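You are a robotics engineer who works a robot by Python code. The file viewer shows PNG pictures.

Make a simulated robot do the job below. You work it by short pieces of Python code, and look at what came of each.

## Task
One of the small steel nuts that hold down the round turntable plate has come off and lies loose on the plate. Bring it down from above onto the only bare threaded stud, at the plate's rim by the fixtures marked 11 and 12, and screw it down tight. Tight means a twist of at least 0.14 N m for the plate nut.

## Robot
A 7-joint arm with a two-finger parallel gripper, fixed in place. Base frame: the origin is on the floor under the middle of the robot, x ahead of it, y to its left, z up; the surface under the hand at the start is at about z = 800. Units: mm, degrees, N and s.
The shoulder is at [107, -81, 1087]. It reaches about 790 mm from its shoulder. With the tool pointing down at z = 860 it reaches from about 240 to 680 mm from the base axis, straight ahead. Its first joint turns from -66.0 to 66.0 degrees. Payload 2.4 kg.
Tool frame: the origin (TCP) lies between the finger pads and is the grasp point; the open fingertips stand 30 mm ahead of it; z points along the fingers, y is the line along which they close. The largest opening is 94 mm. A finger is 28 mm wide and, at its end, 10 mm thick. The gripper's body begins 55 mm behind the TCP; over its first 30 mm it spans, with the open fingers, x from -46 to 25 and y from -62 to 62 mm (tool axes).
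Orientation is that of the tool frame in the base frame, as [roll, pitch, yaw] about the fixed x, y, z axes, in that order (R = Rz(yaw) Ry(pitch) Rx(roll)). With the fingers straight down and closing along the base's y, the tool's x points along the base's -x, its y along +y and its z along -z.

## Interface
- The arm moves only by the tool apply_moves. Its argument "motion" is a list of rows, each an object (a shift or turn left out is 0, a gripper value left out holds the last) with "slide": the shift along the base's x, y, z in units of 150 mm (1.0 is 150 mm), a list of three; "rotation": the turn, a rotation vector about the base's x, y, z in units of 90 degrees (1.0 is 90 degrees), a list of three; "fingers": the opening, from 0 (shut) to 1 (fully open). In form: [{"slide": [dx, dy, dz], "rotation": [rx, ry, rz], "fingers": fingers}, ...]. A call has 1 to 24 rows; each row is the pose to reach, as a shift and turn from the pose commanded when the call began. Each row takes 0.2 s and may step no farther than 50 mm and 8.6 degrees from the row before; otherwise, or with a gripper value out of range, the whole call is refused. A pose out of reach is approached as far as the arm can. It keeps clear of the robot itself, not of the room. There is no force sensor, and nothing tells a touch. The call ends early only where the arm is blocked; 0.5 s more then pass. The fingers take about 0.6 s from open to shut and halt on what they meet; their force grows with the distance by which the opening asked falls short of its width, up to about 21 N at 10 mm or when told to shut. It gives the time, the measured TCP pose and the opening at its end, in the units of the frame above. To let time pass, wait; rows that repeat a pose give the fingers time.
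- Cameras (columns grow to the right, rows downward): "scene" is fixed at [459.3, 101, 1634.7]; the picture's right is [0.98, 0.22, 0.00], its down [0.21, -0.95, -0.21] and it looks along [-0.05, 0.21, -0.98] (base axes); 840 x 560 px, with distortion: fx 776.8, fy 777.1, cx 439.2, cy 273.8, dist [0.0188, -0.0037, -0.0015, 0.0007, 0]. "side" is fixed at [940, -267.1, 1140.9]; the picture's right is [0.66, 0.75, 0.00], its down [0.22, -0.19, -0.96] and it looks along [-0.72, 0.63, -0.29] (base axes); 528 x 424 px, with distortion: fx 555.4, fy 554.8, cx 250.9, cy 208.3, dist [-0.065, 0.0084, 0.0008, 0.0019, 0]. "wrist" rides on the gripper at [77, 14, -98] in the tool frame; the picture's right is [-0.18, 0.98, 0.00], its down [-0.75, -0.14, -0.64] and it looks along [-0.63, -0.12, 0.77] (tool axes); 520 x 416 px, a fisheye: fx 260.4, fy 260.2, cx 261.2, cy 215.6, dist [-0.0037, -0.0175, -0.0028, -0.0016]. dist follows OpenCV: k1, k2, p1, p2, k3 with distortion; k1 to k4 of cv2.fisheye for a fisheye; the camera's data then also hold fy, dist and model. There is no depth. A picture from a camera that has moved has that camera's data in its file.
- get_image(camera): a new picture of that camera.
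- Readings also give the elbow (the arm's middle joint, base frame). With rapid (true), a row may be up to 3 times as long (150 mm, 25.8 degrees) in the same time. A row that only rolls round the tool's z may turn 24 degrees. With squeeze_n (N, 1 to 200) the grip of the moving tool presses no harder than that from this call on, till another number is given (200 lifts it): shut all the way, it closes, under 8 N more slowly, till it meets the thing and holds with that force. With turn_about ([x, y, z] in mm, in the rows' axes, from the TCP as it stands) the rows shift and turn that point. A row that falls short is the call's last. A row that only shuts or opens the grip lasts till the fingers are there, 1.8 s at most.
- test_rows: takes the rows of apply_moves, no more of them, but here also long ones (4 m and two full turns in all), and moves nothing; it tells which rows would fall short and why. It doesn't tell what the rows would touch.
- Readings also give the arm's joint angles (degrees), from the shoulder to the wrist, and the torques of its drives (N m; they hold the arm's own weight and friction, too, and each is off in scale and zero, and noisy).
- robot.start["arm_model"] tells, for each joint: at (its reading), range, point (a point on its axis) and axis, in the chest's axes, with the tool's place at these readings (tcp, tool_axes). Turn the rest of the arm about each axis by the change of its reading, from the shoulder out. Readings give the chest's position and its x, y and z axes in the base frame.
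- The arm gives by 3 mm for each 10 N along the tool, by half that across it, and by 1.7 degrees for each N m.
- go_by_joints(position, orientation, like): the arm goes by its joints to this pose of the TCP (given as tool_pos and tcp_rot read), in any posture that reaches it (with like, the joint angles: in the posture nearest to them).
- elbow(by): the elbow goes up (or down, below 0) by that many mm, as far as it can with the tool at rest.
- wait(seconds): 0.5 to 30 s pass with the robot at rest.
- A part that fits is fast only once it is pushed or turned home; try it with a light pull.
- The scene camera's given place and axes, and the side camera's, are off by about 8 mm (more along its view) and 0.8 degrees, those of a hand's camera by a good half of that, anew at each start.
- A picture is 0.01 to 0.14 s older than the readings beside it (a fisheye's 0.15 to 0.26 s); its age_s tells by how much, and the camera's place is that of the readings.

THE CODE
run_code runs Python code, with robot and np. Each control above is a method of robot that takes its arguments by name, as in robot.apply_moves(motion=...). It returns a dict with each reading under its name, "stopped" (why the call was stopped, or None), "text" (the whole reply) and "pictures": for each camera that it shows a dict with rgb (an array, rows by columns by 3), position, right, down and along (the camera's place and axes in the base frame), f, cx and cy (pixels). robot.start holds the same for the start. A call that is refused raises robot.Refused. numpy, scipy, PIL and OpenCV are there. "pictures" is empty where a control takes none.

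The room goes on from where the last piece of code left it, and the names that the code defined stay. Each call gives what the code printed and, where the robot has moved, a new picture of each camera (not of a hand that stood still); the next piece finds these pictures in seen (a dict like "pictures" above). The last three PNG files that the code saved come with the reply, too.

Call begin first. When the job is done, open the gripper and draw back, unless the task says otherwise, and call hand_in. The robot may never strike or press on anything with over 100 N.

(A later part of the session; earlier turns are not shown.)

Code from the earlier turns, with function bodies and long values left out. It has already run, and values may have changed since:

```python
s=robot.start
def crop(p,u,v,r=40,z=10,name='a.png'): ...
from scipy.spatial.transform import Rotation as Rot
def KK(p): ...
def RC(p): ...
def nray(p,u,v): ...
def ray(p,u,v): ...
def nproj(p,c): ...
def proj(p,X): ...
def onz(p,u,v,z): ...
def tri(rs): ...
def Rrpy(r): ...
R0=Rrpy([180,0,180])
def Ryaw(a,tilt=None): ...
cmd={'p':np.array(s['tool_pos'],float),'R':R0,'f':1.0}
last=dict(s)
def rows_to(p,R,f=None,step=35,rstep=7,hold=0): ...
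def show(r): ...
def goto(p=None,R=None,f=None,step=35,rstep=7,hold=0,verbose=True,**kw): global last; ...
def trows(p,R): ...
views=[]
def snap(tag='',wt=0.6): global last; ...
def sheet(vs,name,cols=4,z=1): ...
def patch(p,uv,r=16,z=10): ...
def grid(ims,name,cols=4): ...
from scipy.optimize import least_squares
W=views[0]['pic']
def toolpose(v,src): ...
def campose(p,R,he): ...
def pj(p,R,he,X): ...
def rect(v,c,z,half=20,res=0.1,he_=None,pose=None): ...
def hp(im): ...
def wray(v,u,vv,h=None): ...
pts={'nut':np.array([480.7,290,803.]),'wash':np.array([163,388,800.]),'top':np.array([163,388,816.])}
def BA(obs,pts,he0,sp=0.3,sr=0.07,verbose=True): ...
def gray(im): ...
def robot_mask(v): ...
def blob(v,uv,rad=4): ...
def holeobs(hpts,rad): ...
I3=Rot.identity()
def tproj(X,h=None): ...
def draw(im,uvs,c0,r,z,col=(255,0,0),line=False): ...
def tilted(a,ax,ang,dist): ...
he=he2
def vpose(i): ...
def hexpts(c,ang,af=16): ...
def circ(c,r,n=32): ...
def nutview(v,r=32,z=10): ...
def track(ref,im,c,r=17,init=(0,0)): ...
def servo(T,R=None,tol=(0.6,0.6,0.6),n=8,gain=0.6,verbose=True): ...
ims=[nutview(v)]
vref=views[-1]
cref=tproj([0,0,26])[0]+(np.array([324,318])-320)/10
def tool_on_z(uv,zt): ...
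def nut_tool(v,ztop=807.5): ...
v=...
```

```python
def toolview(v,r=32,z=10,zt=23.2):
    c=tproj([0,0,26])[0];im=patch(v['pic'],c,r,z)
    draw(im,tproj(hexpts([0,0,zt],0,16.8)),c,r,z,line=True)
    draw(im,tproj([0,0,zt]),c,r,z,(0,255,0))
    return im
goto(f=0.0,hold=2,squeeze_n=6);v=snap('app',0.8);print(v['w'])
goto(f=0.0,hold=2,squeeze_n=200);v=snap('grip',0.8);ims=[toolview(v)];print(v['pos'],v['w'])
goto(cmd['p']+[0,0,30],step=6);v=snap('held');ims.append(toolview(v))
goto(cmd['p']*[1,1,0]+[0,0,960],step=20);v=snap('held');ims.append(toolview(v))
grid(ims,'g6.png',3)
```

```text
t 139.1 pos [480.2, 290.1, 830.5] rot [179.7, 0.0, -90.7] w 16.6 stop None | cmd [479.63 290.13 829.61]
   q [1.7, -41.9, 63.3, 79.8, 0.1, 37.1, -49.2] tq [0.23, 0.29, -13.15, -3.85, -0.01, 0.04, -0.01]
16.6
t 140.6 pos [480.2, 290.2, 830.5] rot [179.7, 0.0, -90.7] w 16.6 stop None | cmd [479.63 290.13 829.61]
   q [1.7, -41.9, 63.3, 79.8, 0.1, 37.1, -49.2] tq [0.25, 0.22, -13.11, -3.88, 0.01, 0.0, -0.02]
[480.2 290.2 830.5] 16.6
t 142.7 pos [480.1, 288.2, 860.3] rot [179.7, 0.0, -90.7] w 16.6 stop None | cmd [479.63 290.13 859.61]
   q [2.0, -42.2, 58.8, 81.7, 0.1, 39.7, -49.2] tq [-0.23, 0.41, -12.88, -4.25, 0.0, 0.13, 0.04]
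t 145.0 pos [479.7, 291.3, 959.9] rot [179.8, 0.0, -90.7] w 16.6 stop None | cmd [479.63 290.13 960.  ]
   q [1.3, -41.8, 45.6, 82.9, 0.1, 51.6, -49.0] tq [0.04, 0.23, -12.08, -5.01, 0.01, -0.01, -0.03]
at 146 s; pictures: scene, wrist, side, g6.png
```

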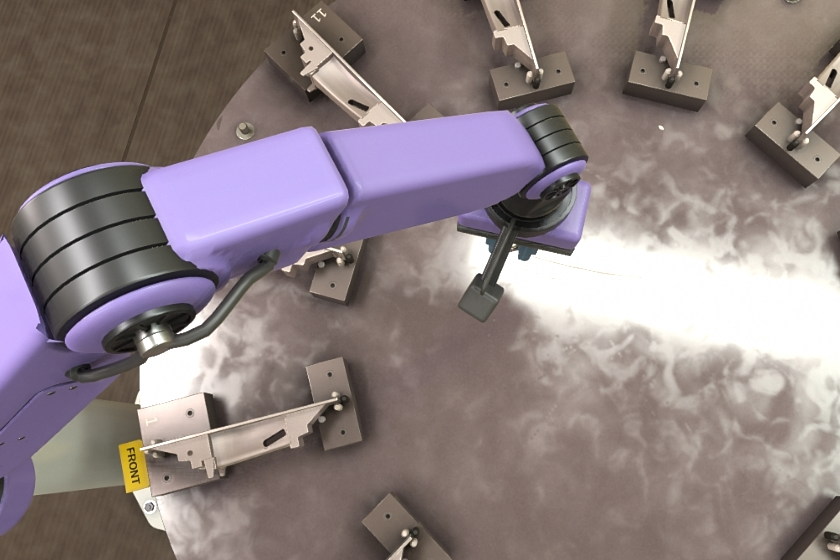

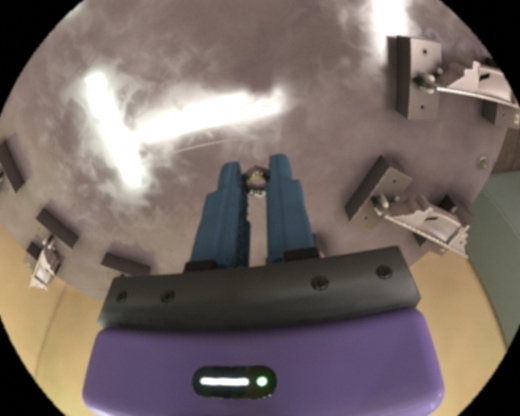

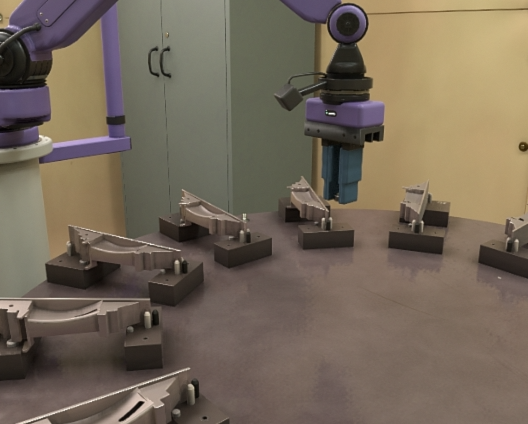

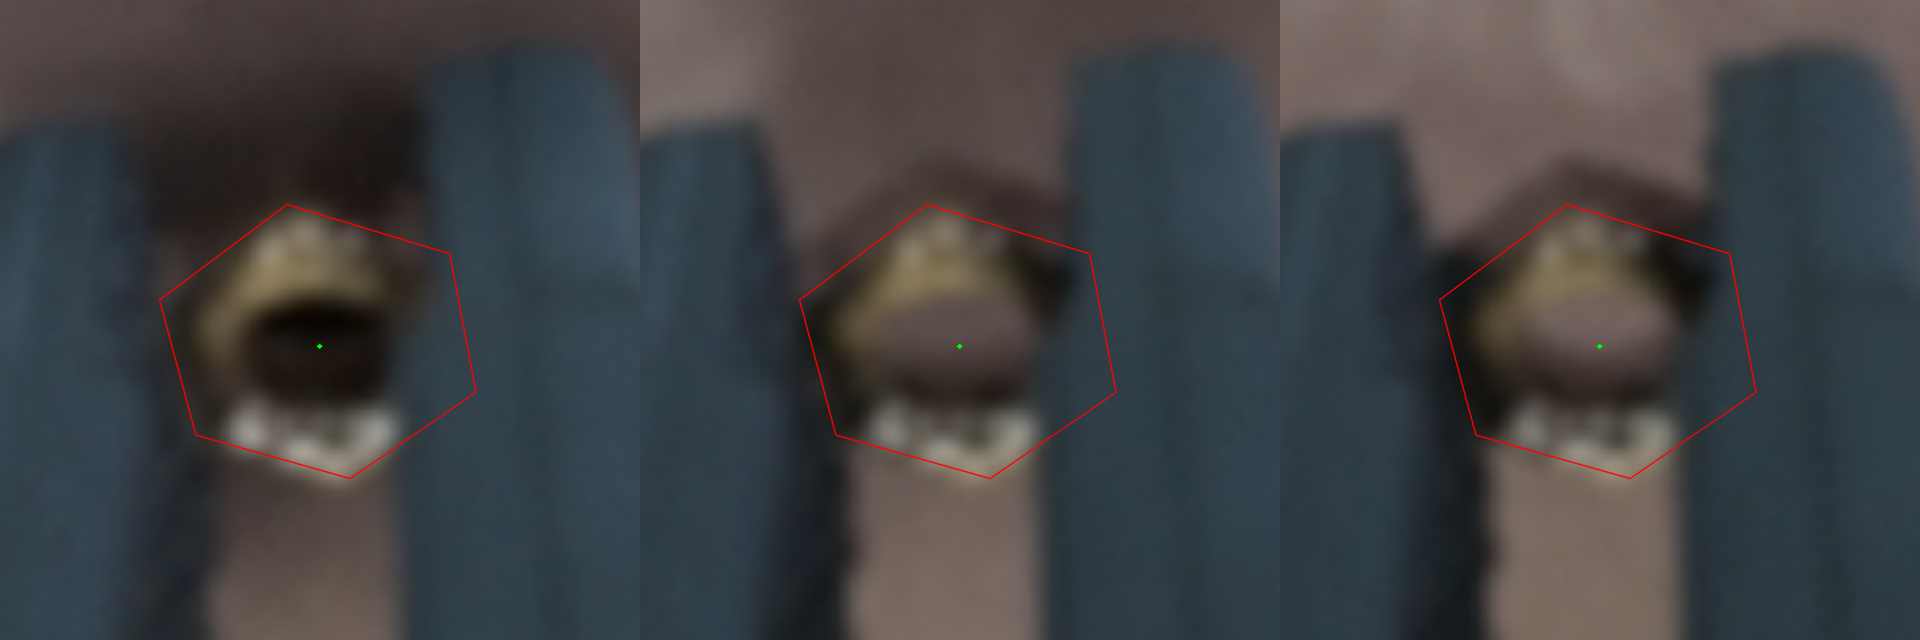

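```python
S=np.array([159.75,390.96,813.5]);ZW=800.9
goto([330,340,965],Ryaw(160),step=25)
goto([159.75,391,960],Ryaw(235),step=25)
print(last['text'])
goto([159.75,391,885],step=15)
def studview(v,r=36,z=10):
    c=tproj([0,0,42])[0];im=patch(v['pic'],c,r,z)
    draw(im,pj(v['pos'],v['R'],he,circ([S[0],S[1],ZW],10.3)),c,r,z,line=True)
    draw(im,pj(v['pos'],v['R'],he,circ(S,4)),c,r,z,(255,255,0),line=True)
    return im
v=snap('held');print(v['pos']);grid([studview(v)],'h1.png',1)
```

```text
t 148.2 pos [329.9, 340.9, 964.5] rot [-179.9, -0.2, -20.1] w 16.6 stop None | cmd [330. 340. 965.]
   q [3.6, -64.5, 36.7, 99.4, -0.2, 43.8, -98.9] tq [0.03, 0.74, -10.48, -4.58, 0.04, -0.01, 0.06]
t 150.7 pos [162.1, 390.9, 957.3] rot [-179.9, 0.0, 55.3] w 16.6 stop None | cmd [159.75 391.   960.  ]
   q [-5.8, -80.0, 34.2, 106.1, 0.0, 39.7, -149.5] tq [0.58, 0.35, -10.65, -3.89, 0.09, -0.12, -0.09]
clock: 150.7
tool_pos: [162.1, 390.9, 957.3]
tcp_rot: [-179.9, 0.0, 55.3]
width: 16.6
joint angles: [-5.8, -80.0, 34.2, 106.1, 0.0, 39.7, -149.5]
joint torques: [0.58, 0.35, -10.65, -3.89, 0.09, -0.12, -0.09]
elbow: [146.3, 196.2, 1343.6]
joints allow a turn about the tool's z of: [320.0, -20.0]
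chest position: [-1.2, -0.5, 1119.7]
chest axes: [[1.0, 0.0, 0.0], [0.0, 1.0, 0.0], [0.0, 0.0, 1.0]]
t 152.1 pos [161.2, 391.9, 883.5] rot [-179.9, -0.1, 55.0] w 16.6 stop None | cmd [159.75 391.   885.  ]
   q [-6.2, -79.6, 45.6, 106.0, 0.1, 28.2, -149.3] tq [0.33, -0.02, -11.4, -3.28, -0.05, -0.1, 0.03]
[161.2 391.7 884. ]
at 153 s; pictures: scene, wrist, side, h1.png
```

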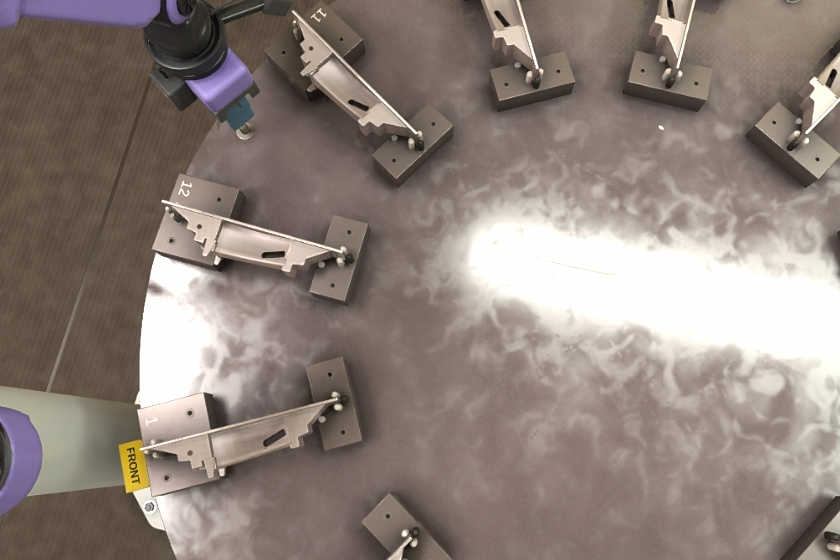

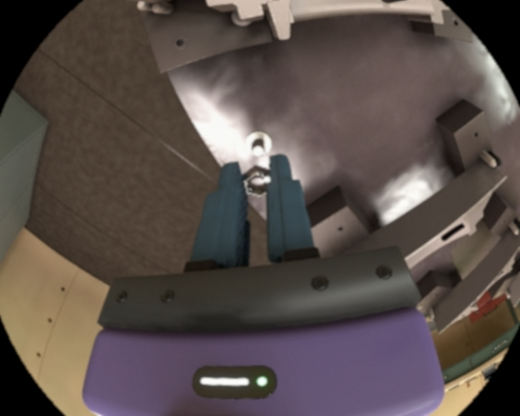

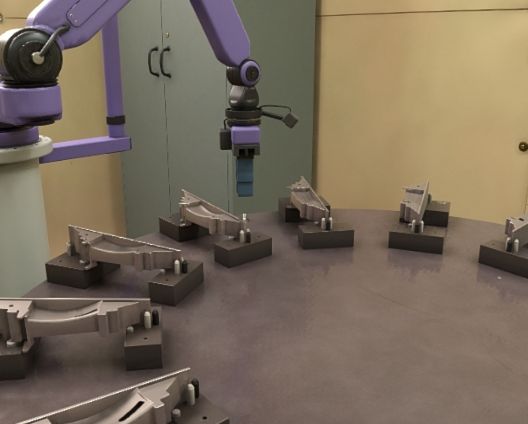

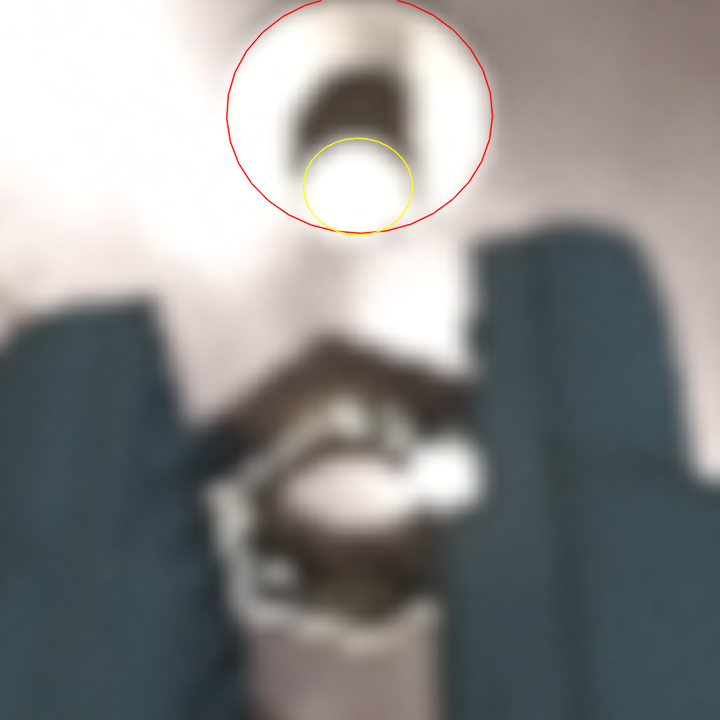

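```python
goto([159.75,391,868],Ryaw(168),step=8)
v=snap('held');print(v['pos']);ims=[studview(v)]
goto(cmd['p']*[1,1,0]+[0,0,856]+0.6*(S-v['pos'])*[1,1,0],step=4)
v=snap('held');print(v['pos']);ims.append(studview(v))
grid(ims,'h2.png',2)
```

```text
t 155.0 pos [159.3, 390.0, 867.1] rot [180.0, 0.0, -12.2] w 16.6 stop None | cmd [159.75 391.   868.  ]
   q [-6.8, -79.0, 47.8, 106.3, -0.1, 25.8, -81.8] tq [-0.05, 0.46, -11.29, -2.65, 0.0, 0.01, 0.02]
[159.2 390.1 867.3]
t 156.6 pos [161.6, 391.2, 856.2] rot [180.0, 0.0, -12.1] w 16.6 stop None | cmd [160.08 391.52 856.  ]
   q [-7.1, -78.7, 49.8, 105.5, -0.1, 24.6, -82.0] tq [0.18, 0.58, -11.35, -2.94, -0.06, -0.03, 0.04]
[161.7 391.3 856.4]
at 157 s; pictures: scene, wrist, side, h2.png
```

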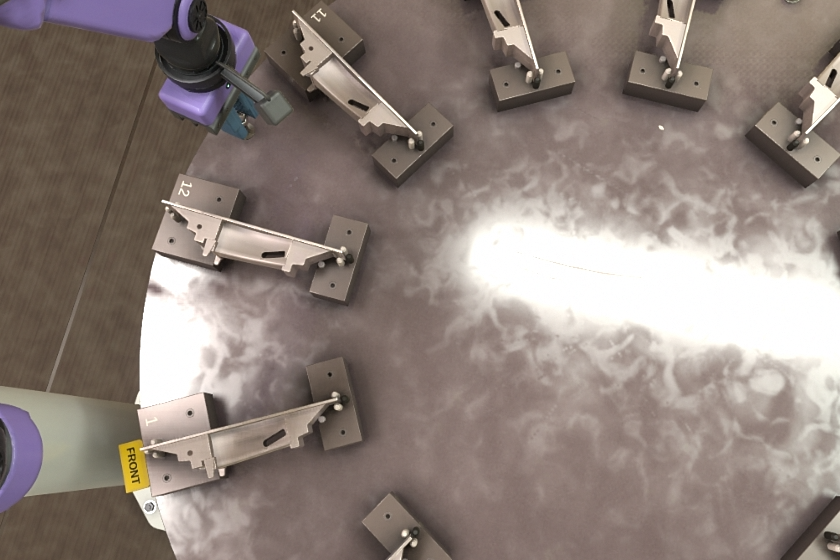

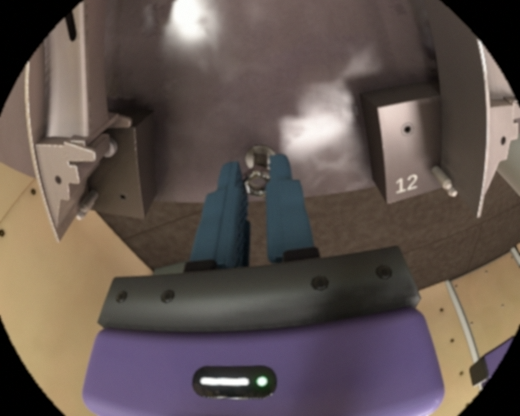

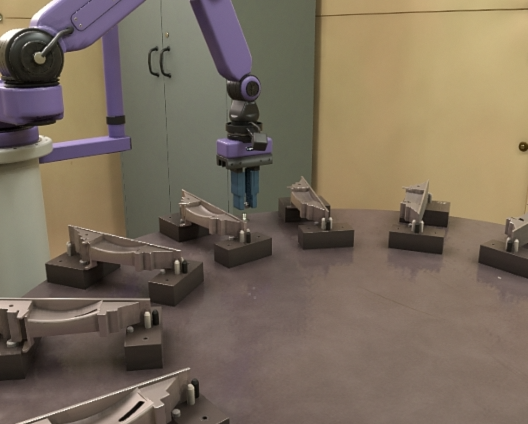

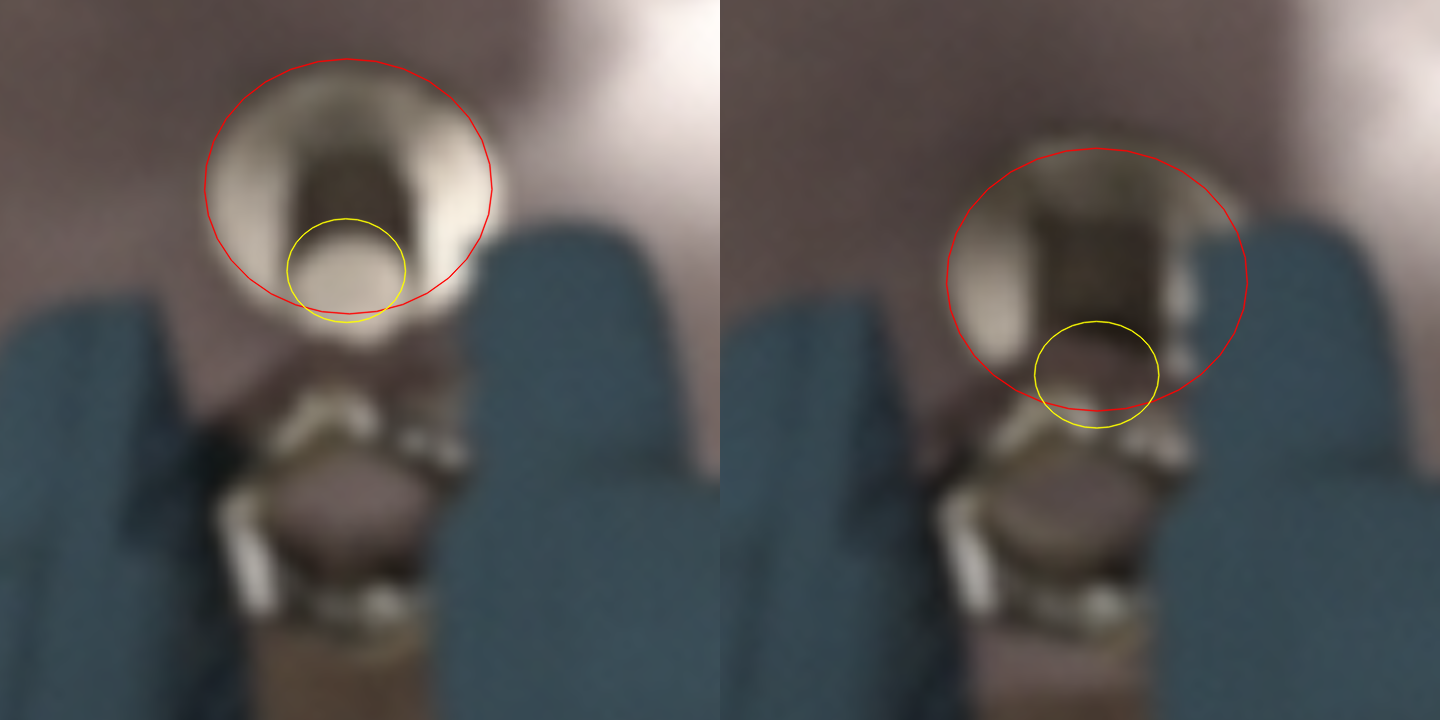

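```python
HK=['12o_a','11o_a','12i_a','11i_a','11i_b','12i_b']
def locate(v,verbose=True):
    ob=[]
    for k in HK:
        b=blob(v,pj(v['pos'],v['R'],he,pts[k])[0],5)
        if b is not None: ob.append((k,b))
    def res(x):
        R=Rot.from_rotvec(x[3:],degrees=True)*v['R']
        o=[(pj(v['pos']+x[:3],R,he,pts[k])[0]-b)/0.25 for k,b in ob]
        return np.r_[np.ravel(o),x[:3]/0.6,x[3:]/0.06]
    f=least_squares(res,np.zeros(6),loss='soft_l1',f_scale=2)
    v['lp']=v['pos']+f.x[:3];v['lR']=Rot.from_rotvec(f.x[3:],degrees=True)*v['R']
    v['nutc']=v['lp']+v['lR'].apply([0,0,30.5]);v['nob']=len(ob)
    if verbose: print('meas',v['pos'],'loc',v['lp'],'nut-stud',v['nutc']-S,[k for k,b in ob],f.fun[:2*len(ob)]*0.25)
    return v['lp']
def studview(v,r=36,z=10):
    c=tproj([0,0,42])[0];im=patch(v['pic'],c,r,z)
    if 'lp' not in v: locate(v)
    draw(im,pj(v['lp'],v['lR'],he,circ([S[0],S[1],ZW],10.6)),c,r,z,line=True)
    draw(im,pj(v['lp'],v['lR'],he,circ(S,3.8)),c,r,z,(255,255,0),line=True)
    return im
grid([studview(v) for v in views[-3:]],'h3.png',3)
```

```text
meas [161.2 391.7 884. ] loc [161.55 391.23 882.74] nut-stud [ 1.77  0.33 38.74] ['12o_a', '11o_a', '12i_a', '11i_a'] [-0.21  0.38  0.41 -0.18 -0.21  0.03 -0.04 -0.15]
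meas [159.2 390.1 867.3] loc [160.69 390.08 868.1 ] nut-stud [ 0.94 -0.88 24.1 ] ['12o_a', '11o_a'] [ 0.1  -0.02 -0.17 -0.03]
meas [161.7 391.3 856.4] loc [161.17 391.95 856.88] nut-stud [ 1.42  0.99 12.88] ['12o_a', '11o_a'] [-0.02  0.03 -0.03  0.06]
at 157 s; pictures: none, as the robot has not moved
```

View /workdir/runs/start0/h3.png

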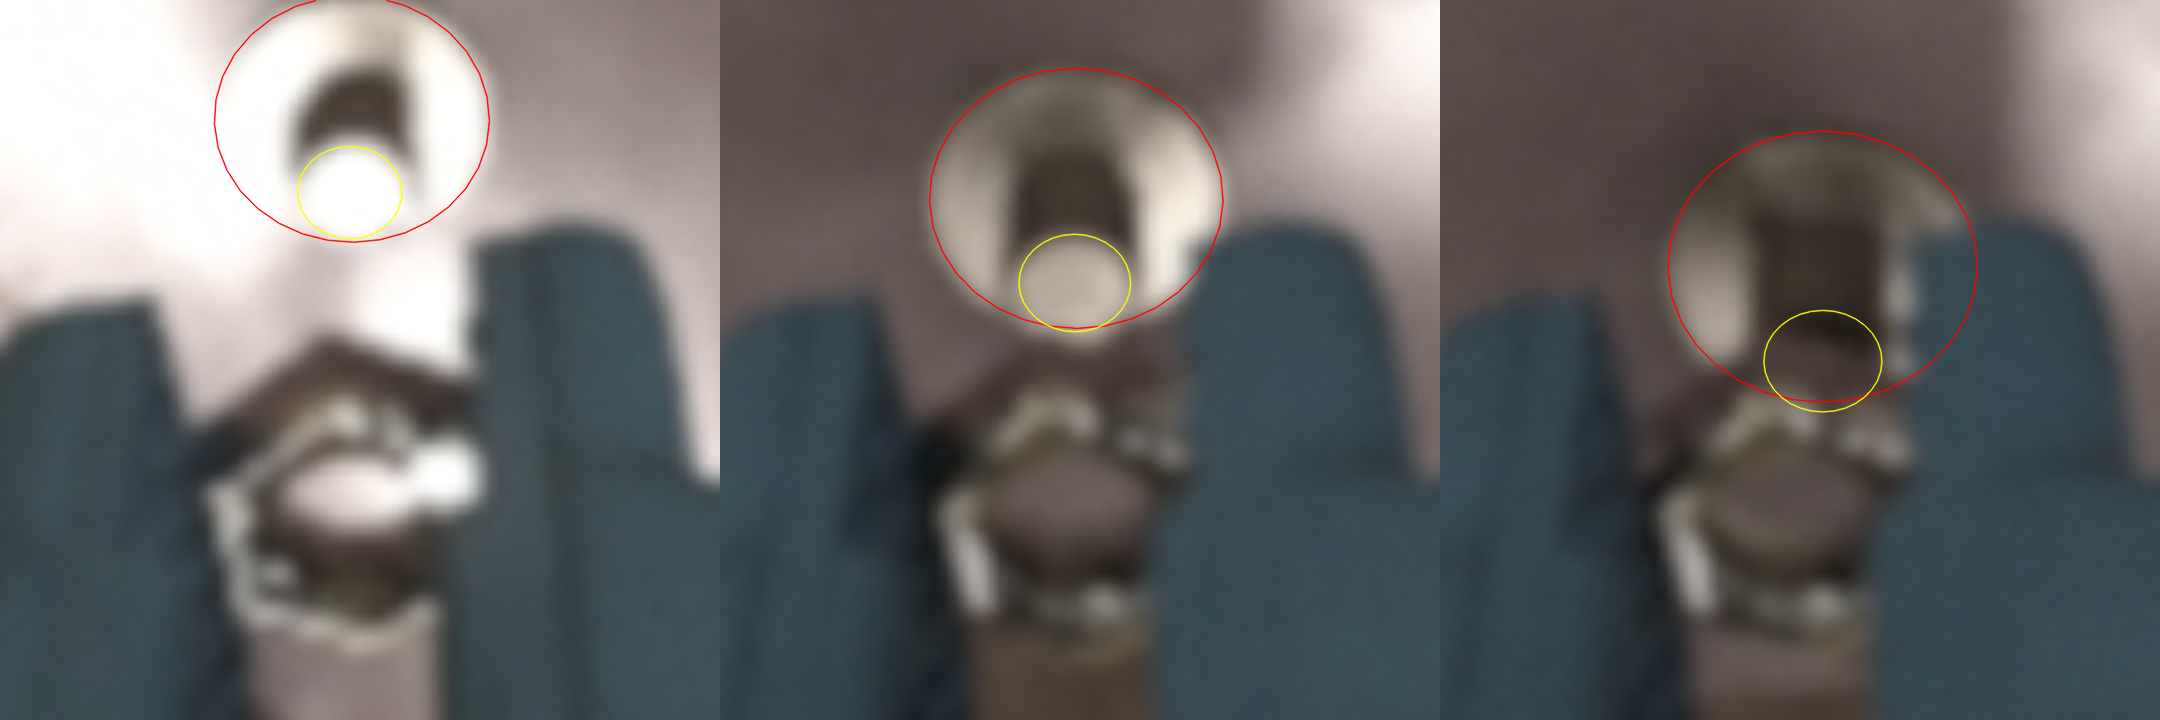

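```python
def look(tag='held',wt=0.6,verbose=False):
    v=snap(tag,wt);locate(v,verbose);return v
def vservo(zt,tol=0.4,ztol=0.9,n=14,gain=0.5,v=None,verbose=True):
    if v is None: v=look()
    for k in range(n):
        e=np.r_[S[:2]-v['nutc'][:2],zt-v['lp'][2]]
        if verbose: print(k,'err',-e,'cmd',cmd['p'],'meas',v['pos'],v['nob'])
        if np.hypot(*e[:2])<tol and abs(e[2])<ztol: break
        goto(cmd['p']+gain*e,step=3,verbose=False);v=look()
    return v
goto(cmd['p']+[-0.8,-0.6,-7],step=3)
v=vservo(847.5)
grid([studview(v)],'h4.png',1)
```

```text
t 158.1 pos [161.7, 391.2, 848.3] rot [-179.9, 0.0, -12.1] w 16.6 stop None | cmd [159.28 390.92 849.  ]
   q [-7.1, -78.6, 51.0, 105.4, -0.1, 23.4, -82.1] tq [0.65, -0.23, -11.24, -2.44, 0.08, -0.07, -0.08]
0 err [ 1.66 -0.2   1.33] cmd [159.28 390.92 849.  ] meas [161.7 391.  848.4] 2
1 err [ 0.68 -0.49  1.42] cmd [158.45 391.01 848.33] meas [160.2 389.5 849.8] 2
2 err [ 0.53  0.03 -0.44] cmd [158.11 391.26 847.62] meas [161.3 390.4 846.4] 2
3 err [ 0.57  0.2  -0.32] cmd [157.85 391.24 847.84] meas [161.3 390.5 846.4] 2
4 err [-0.72  0.97  0.7 ] cmd [157.56 391.14 848.01] meas [160.3 391.6 847.9] 2
5 err [-0.74  0.88  0.6 ] cmd [157.92 390.66 847.65] meas [160.3 391.5 847.9] 2
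6 err [-0.54 -0.15 -0.49] cmd [158.29 390.22 847.36] meas [159.1 391.8 847. ] 2
7 err [-0.43  0.03 -0.37] cmd [158.56 390.3  847.6 ] meas [159.1 391.9 847. ] 2
8 err [ 0.78 -0.83  0.65] cmd [158.78 390.28 847.79] meas [159.5 390.  848.3] 2
9 err [-0.25 -0.96  0.66] cmd [158.39 390.7  847.46] meas [158.3 390.8 849.3] 2
10 err [-0.49 -0.06  0.45] cmd [158.51 391.18 847.13] meas [158.8 391.6 847.9] 2
11 err [-0.48 -0.03  0.49] cmd [158.76 391.21 846.9 ] meas [158.8 391.6 847.9] 2
12 err [ 0.78 -0.97 -0.59] cmd [159.   391.22 846.66] meas [160.3 389.6 847.2] 2
13 err [0.4  0.19 0.42] cmd [158.61 391.71 846.96] meas [160.1 390.6 848. ] 2
at 173 s; pictures: scene, wrist, side, h4.png
```

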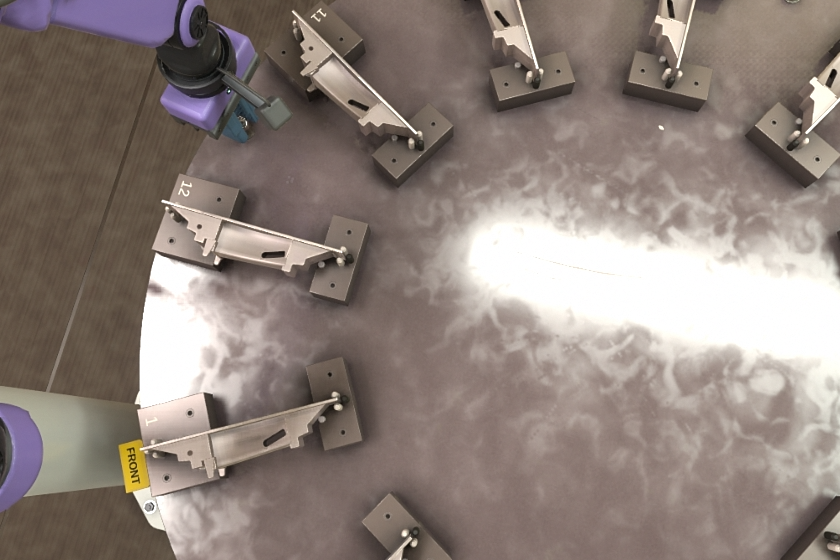

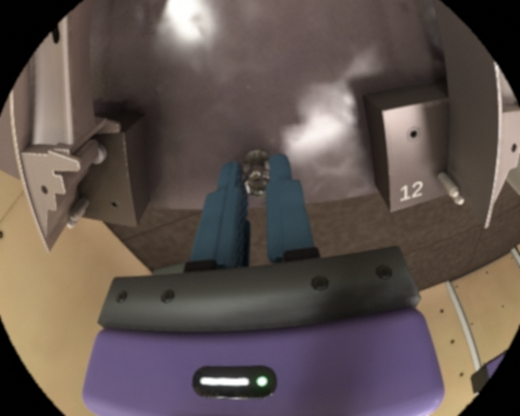

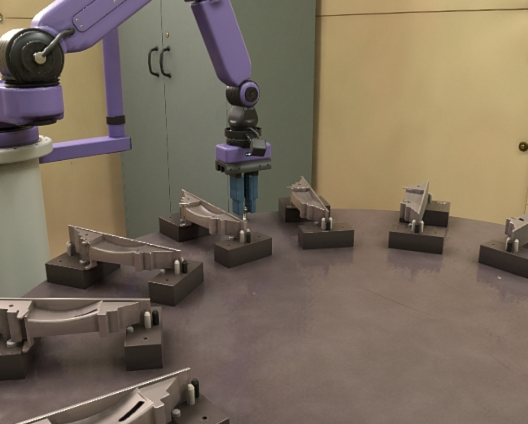

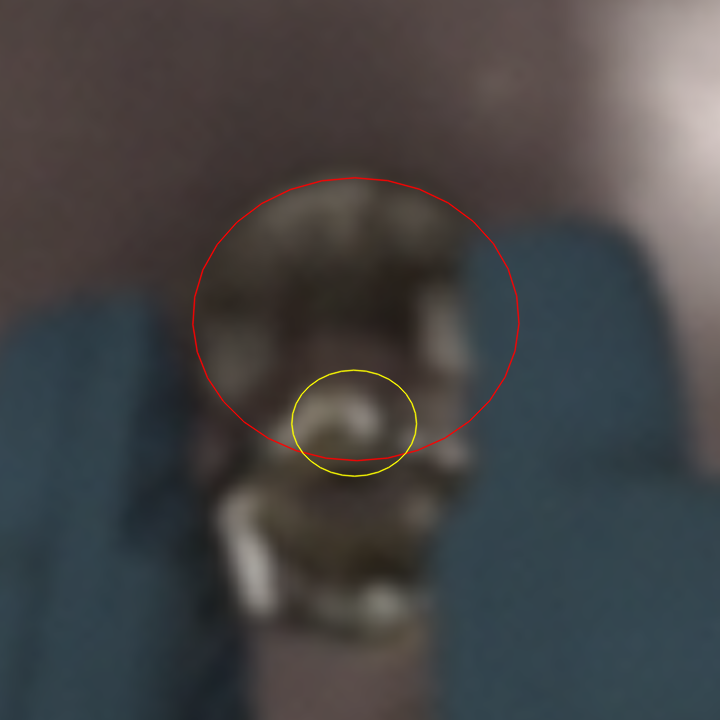

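```python
ims=[]
def rep(v): print('cmd',cmd['p'],'loc',v['lp'],'xy err',(v['nutc']-S)[:2],'dz',round(v['lp'][2]-cmd['p'][2],2),'meas',v['pos'],'w',v['w'],'tq',v['tq'],v['nob'])
rep(v)
for z in (845.5,844,842.5,841):
    goto([158.55,391.15,z],verbose=False);v=look();rep(v);ims.append(studview(v,z=7))
grid(ims,'h5.png',4)
```

```text
cmd [158.41 391.62 846.75] loc [159.22 390.85 846.91] xy err [-0.53 -0.1 ] dz 0.16 meas [159.2 390.9 846.3] w 16.6 tq [0.26, 0.26, -11.17, -2.83, 0.0, 0.01, -0.01] 2
cmd [158.55 391.15 845.5 ] loc [159.34 390.92 845.97] xy err [-0.41 -0.03] dz 0.47 meas [159.4 390.  845.7] w 16.6 tq [0.35, 0.26, -11.31, -2.73, 0.0, 0.01, -0.03] 2
cmd [158.55 391.15 844.  ] loc [159.57 390.33 843.88] xy err [-0.18 -0.63] dz -0.12 meas [159.7 390.8 843.5] w 16.6 tq [0.31, 0.26, -10.9, -2.41, 0.0, 0.13, 0.0] 2
cmd [158.55 391.15 842.5 ] loc [159.68 390.42 842.91] xy err [-0.07 -0.55] dz 0.41 meas [158.4 391.2 843.2] w 16.6 tq [0.32, 0.25, -11.08, -2.57, 0.01, 0.08, -0.04] 2
cmd [158.55 391.15 841.  ] loc [159.15 390.27 841.88] xy err [-0.48 -0.61] dz 0.88 meas [158.1 389.9 842.4] w 16.6 tq [-0.59, -0.72, -10.42, -1.9, 0.26, 0.31, -0.02] 2
at 177 s; pictures: scene, wrist, side
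```

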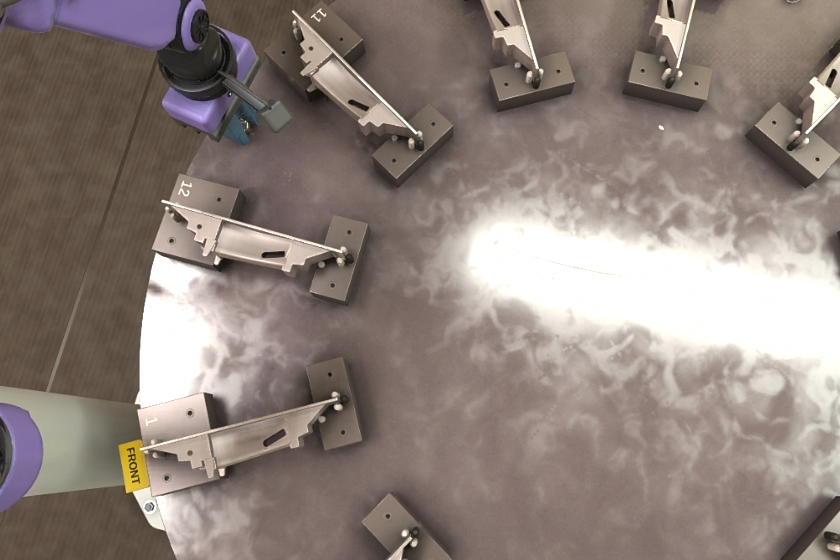

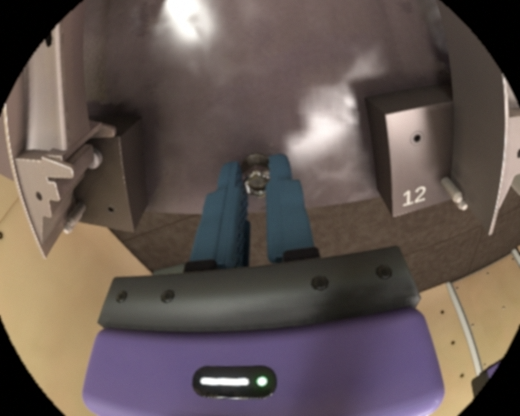

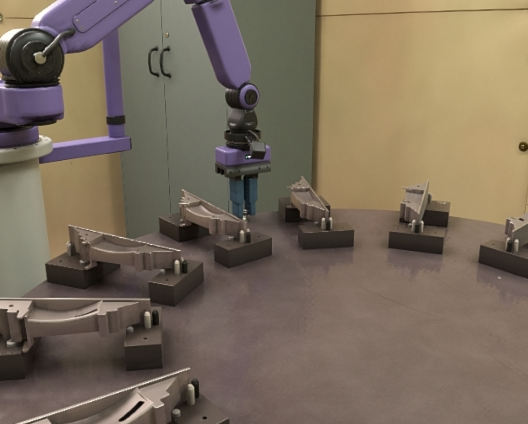

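```python
AM=s['arm_model'];CH=np.array(s['chest position'])
def FK(q):
    R=Rot.identity();t=np.zeros(3);ax=[];pt=[]
    for i in range(7):
        a=R.apply(AM['axis'][i]);p=R.apply(AM['point'][i])+t
        ax.append(a);pt.append(p+CH)
        Ri=Rot.from_rotvec(a/np.linalg.norm(a)*(q[i]-AM['at'][i]),degrees=True)
        t=Ri.apply(t-p)+p;R=Ri*R
    return R.apply(AM['tcp'])+t+CH,R*R0,np.array(ax),np.array(pt)
def jac(q,off=28):
    p,R,ax,pt=FK(q);c=p+R.apply([0,0,off])
    return np.c_[np.cross(ax,(c-pt)/1000),ax]  # 7x6
tq0=np.mean([v['tq'] for v in views[-12:-3]],0);print(tq0,np.std([v['tq'] for v in views[-12:-3]],0))
def force(v,t0=None):
    J=jac(v['q']);d=-(np.array(v['tq'])-(tq0 if t0 is None else t0))
    w=1/np.array([.1,.1,.15,.1,.03,.03,.02])
    A=np.vstack([J*w[:,None],np.diag([0,0,0,1/.05,1/.05,1/1.])])
    return np.linalg.lstsq(A,np.r_[d*w,np.zeros(6)],rcond=None)[0]
for v in views[-6:]: print(FK(v['q'])[0],v['lp'],force(v))
grid([studview(v,z=7) for v in views[-4:]],'h6.png',2)
```

```text
[  0.27   0.25 -11.12  -2.78  -0.     0.    -0.02] [0.06 0.02 0.12 0.06 0.01 0.01 0.01]
[158.74 390.6  847.36] [160.15 391.14 847.92] [-0.01  0.01  0.45 -0.01 -0.   -0.  ]
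[158.05 390.1  846.47] [159.22 390.85 846.91] [-0.   -0.02 -0.18  0.01  0.    0.01]
[158.06 390.25 845.39] [159.34 390.92 845.97] [-0.07  0.16 -0.46 -0.02 -0.01 -0.01]
[158.03 389.85 843.44] [159.57 390.33 843.88] [ 0.08  0.62  0.23 -0.01  0.01  0.01]
[158.01 389.57 842.13] [159.68 390.42 842.91] [ 0.05  0.42 -0.12 -0.01 -0.02 -0.01]
[157.08 390.07 841.48] [159.15 390.27 841.88] [ 2.78  1.35  0.86 -0.02 -0.02  0.01]
at 177 s; pictures: h6.png
```

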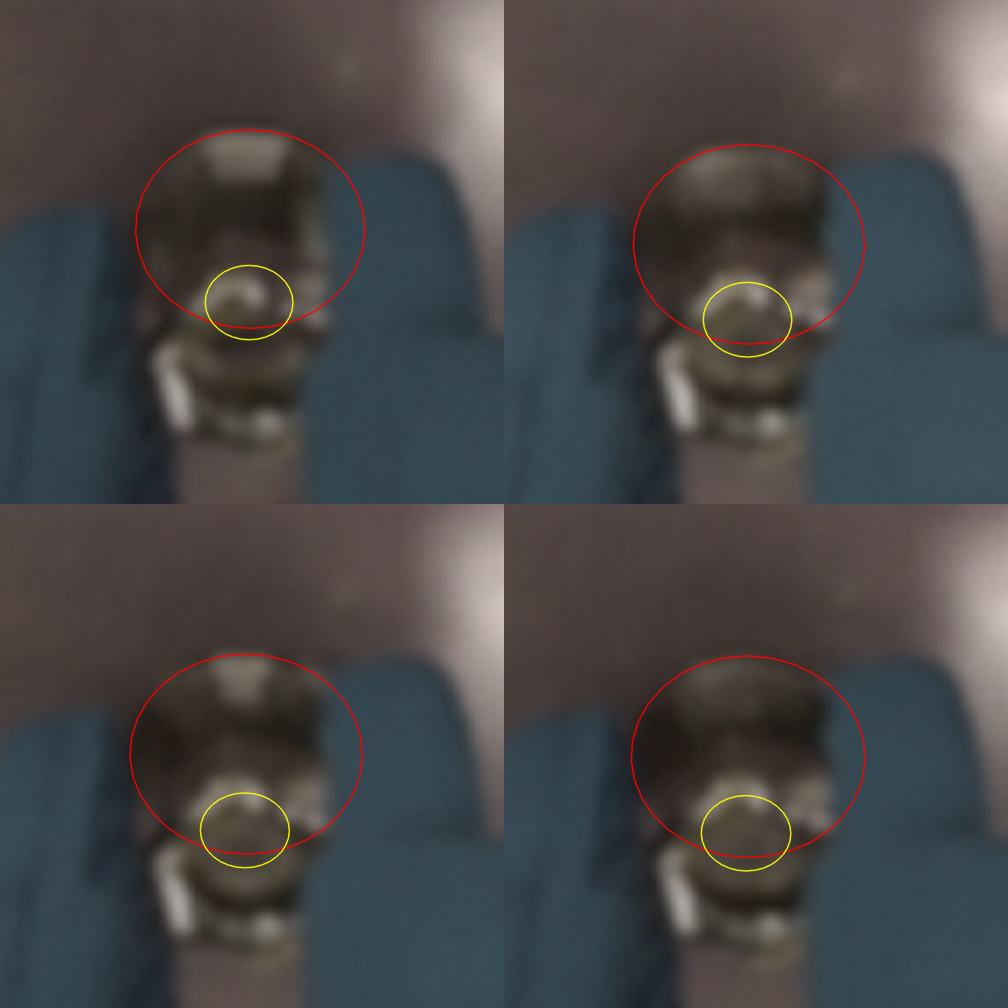

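```python
FKO=np.array([1.35,0.6,0.55])
def rep(v): print('cmd',cmd['p'],'loc',v['lp'],'fk',FK(v['q'])[0]+FKO,'yaw',round(yawof(v['R']),1),'w',v['w'],'F',force(v),v['nob'])
def yawof(R): 
    a=(R*R0.inv()).as_euler('zyx',degrees=True)[0]
    return a+360 if a<-95 else a
for k in range(5):
    F=force(v)
    if F[2]>3.5: break
    goto(cmd['p']+[0.12*F[0],0.12*F[1],-1.0],verbose=False);v=look();rep(v)
grid([studview(v,z=9)],'h7.png',1)
```

```text
cmd [158.88 391.31 840.  ] loc [159.53 390.64 840.34] fk [159.34 390.67 840.52] yaw 167.9 w 16.6 F [ 0.49  0.57 -0.27 -0.01 -0.03 -0.02] 2
cmd [158.94 391.38 839.  ] loc [159.49 390.69 839.25] fk [159.35 390.8  839.43] yaw 167.9 w 16.6 F [ 0.12  0.36 -0.45 -0.02 -0.   -0.  ] 2
cmd [158.96 391.42 838.  ] loc [159.8  390.84 838.73] fk [159.34 391.3  839.  ] yaw 167.9 w 16.6 F [ 0.19 -0.39  3.39 -0.03  0.01  0.  ] 2
cmd [158.98 391.38 837.  ] loc [159.81 391.05 838.71] fk [159.28 391.12 838.57] yaw 167.9 w 16.6 F [ 0.71 -3.57  7.69 -0.01 -0.01  0.01] 2
at 182 s; pictures: scene, wrist, side, h7.png
```

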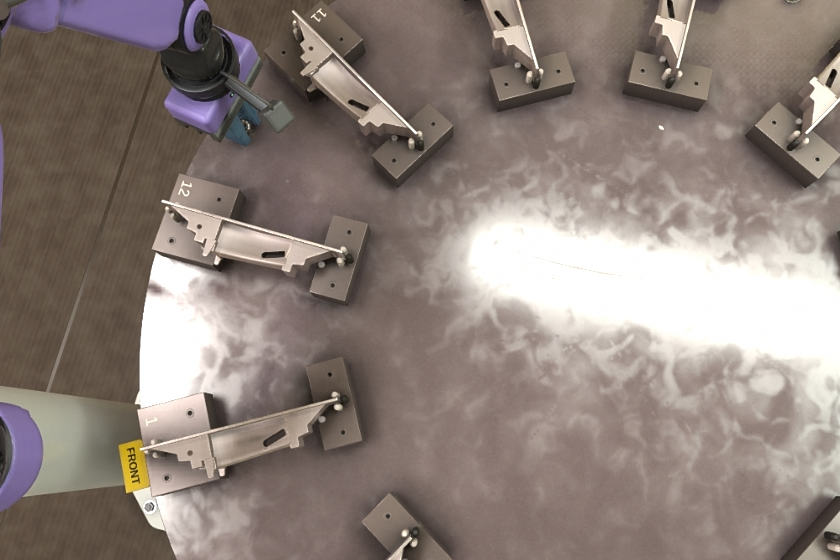

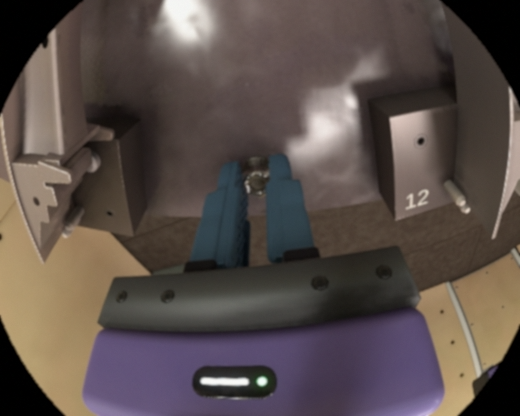

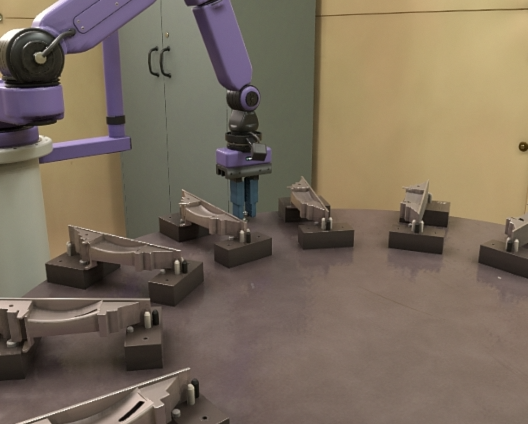

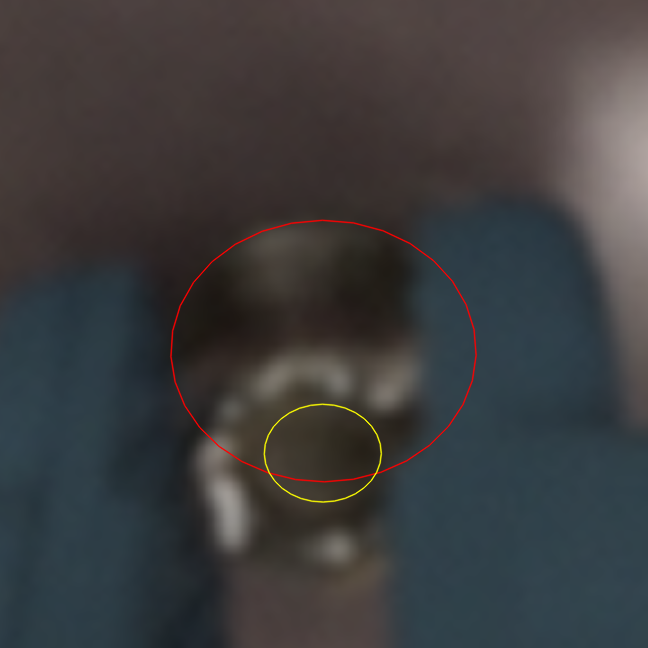

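```python
def gravA(q):
    R=Rot.identity();t=np.zeros(3);ax=[];pt=[];Rs=[]
    for i in range(7):
        a=R.apply(AM['axis'][i]);p=R.apply(AM['point'][i])+t
        ax.append(a);pt.append(p/1000)
        Ri=Rot.from_rotvec(a/np.linalg.norm(a)*(q[i]-AM['at'][i]),degrees=True)
        t=Ri.apply(t-p)+p;R=Ri*R;Rs.append(R.as_matrix())
    A=np.zeros((7,7*4+7));g=np.array([0,0,9.81])
    for j in range(7):
        for i in range(j+1):
            A[i,4*j]=ax[i]@np.cross(pt[j]-pt[i],g)
            for k in range(3): A[i,4*j+1+k]=ax[i]@np.cross(Rs[j][:,k],g)*0.1
    A[:,28:]=np.eye(7)
    return A
free=[v for v in views[:-7] if v['tag']!='app' and v['tag']!='grip']
wq=1/np.array([.1,.1,.15,.1,.03,.03,.02])
A=np.vstack([gravA(v['q'])*wq[:,None] for v in free]);b=np.concatenate([np.array(v['tq'])*wq for v in free])
gp=np.linalg.solve(A.T@A+1e-2*np.eye(35),A.T@b)
print('resid',((A@gp-b).reshape(-1,7)/wq).std(0))
force0=force
def force(v): return force0(v,gravA(v['q'])@gp)
for v in views[-10:]: print(force(v))
yaw=168.
def turn(da,dp=(0,0,0),rstep=7,**kw):
    global yaw
    yaw+=da
    r=goto(cmd['p']+np.array(dp),Ryaw(yaw),rstep=rstep,verbose=False,**kw)
    v=look();rep(v);return v
v=turn(0,(0,-0.3,0.7))
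for k in range(3):
    v=turn(-30)
    print(v['q'])
```

```text
resid [0.08 0.12 0.14 0.09 0.02 0.02 0.03]
[ 0.    0.05  0.43 -0.01 -0.   -0.01]
[ 0.01  0.01 -0.22  0.    0.    0.  ]
[-0.06  0.18 -0.48 -0.02 -0.01 -0.01]
[ 0.09  0.61  0.2  -0.01  0.01  0.01]
[ 0.05  0.4  -0.15 -0.01 -0.02 -0.02]
[ 2.79  1.32  0.81 -0.02 -0.02  0.  ]
[ 0.49  0.52 -0.27 -0.   -0.04 -0.02]
[ 0.11  0.3  -0.43 -0.02 -0.   -0.01]
[ 0.18 -0.45  3.43 -0.02  0.01 -0.  ]
[ 0.69 -3.65  7.76 -0.   -0.01  0.01]
cmd [158.98 391.08 837.7 ] loc [159.81 390.91 838.68] fk [159.21 391.31 839.  ] yaw 167.9 w 16.6 F [ 0.2   0.25  0.4  -0.04 -0.   -0.01] 2
cmd [158.98 391.08 837.7 ] loc [159.4 390.8 838.7] fk [160.04 391.23 838.77] yaw 138.0 w 16.6 F [-3.62 -1.04  4.03  0.    0.01  0.03] 0
[-8.8, -76.9, 52.5, 105.7, 0.3, 21.8, -52.6]
cmd [158.98 391.08 837.7 ] loc [159.3  390.73 838.55] fk [159.65 390.77 838.34] yaw 107.9 w 16.6 F [ 2.42  0.23  3.65 -0.01 -0.    0.02] 1
[-8.0, -77.9, 52.7, 105.3, -0.1, 22.0, -21.8]
cmd [158.98 391.08 837.7 ] loc [159.46 390.56 838.65] fk [159.59 391.02 838.55] yaw 78.3 w 16.6 F [ 0.21  0.01 -0.15 -0.02 -0.04 -0.05] 1
[-9.4, -76.4, 52.4, 106.1, -0.1, 21.5, 7.6]
at 188 s; pictures: scene, wrist, side
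```

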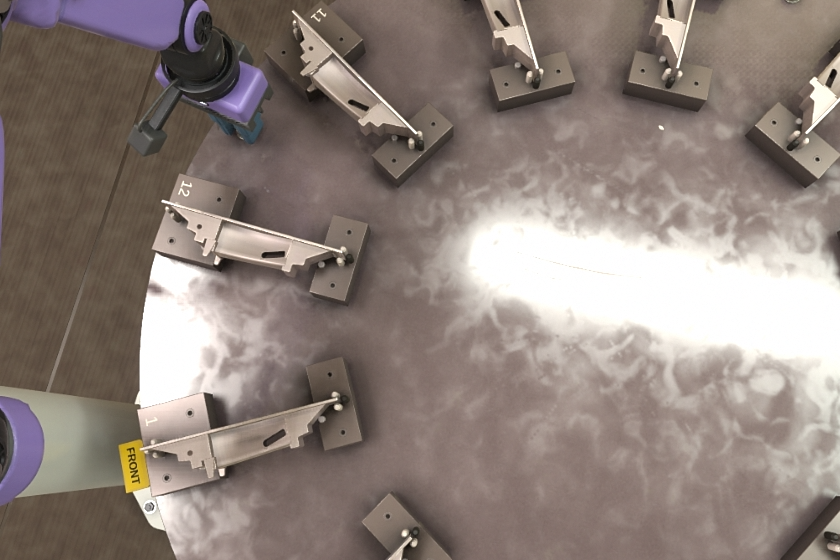

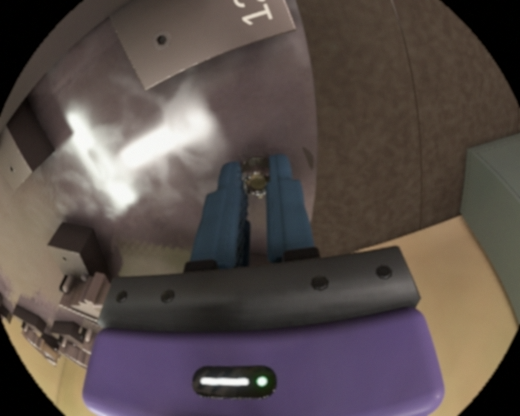

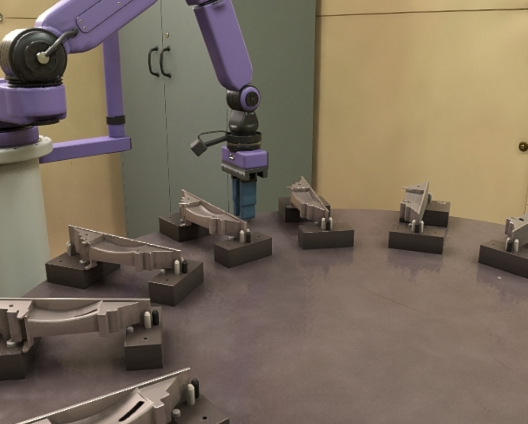

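```python
for k in range(5):
    v=turn(-30,(0,0,-0.5 if k==0 else -0.125))
print(v['q'])
z0=cmd['p'][2]
for dz in (1.2,1.0,1.0):
    v=turn(0,(0,0,dz))
grid([toolview(views[-4]),toolview(v)],'i1.png',2)
```

```text
cmd [158.98 391.08 837.2 ] loc [159.74 391.32 838.27] fk [159.17 391.21 838.14] yaw 47.7 w 16.6 F [ 0.12 -0.9   3.59 -0.01  0.02  0.04] 1
cmd [158.98 391.08 837.08] loc [160.32 390.78 837.63] fk [159.35 390.98 837.97] yaw 17.8 w 16.6 F [-0.19 -0.48  3.62 -0.01  0.01  0.03] 2
cmd [158.98 391.08 836.95] loc [160.24 390.93 837.69] fk [160.   390.67 838.17] yaw -12.1 w 16.6 F [-0.27 -0.33  3.99 -0.01  0.    0.02] 2
cmd [158.98 391.08 836.83] loc [160.13 390.65 838.33] fk [159.86 391.24 838.03] yaw -42.1 w 16.6 F [-0.07 -0.86  3.92 -0.    0.02  0.03] 1
cmd [158.98 391.08 836.7 ] loc [158.4 390.8 837.3] fk [159.77 390.94 837.73] yaw -72.2 w 16.6 F [-3.6  -1.76  3.73  0.02 -0.01  0.02] 0
[-16.2, -68.7, 51.3, 109.9, 0.4, 19.0, 156.7]
cmd [158.98 391.08 837.9 ] loc [159.12 391.21 837.64] fk [160.42 391.32 837.92] yaw -72.2 w 16.6 F [-2.92 -3.41  1.02  0.04  0.    0.01] 1
cmd [158.98 391.08 838.9 ] loc [158.4 390.8 837.4] fk [159.56 390.84 837.73] yaw -72.2 w 16.6 F [-2.65 -2.24 -6.17  0.04 -0.01  0.02] 0
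cmd [158.98 391.08 839.9 ] loc [158.4 390.8 837.4] fk [159.9  390.8  837.73] yaw -72.1 w 16.6 F [  0.12  -3.26 -12.     0.04  -0.02  -0.05] 0
at 201 s; pictures: scene, wrist, side, i1.png
```

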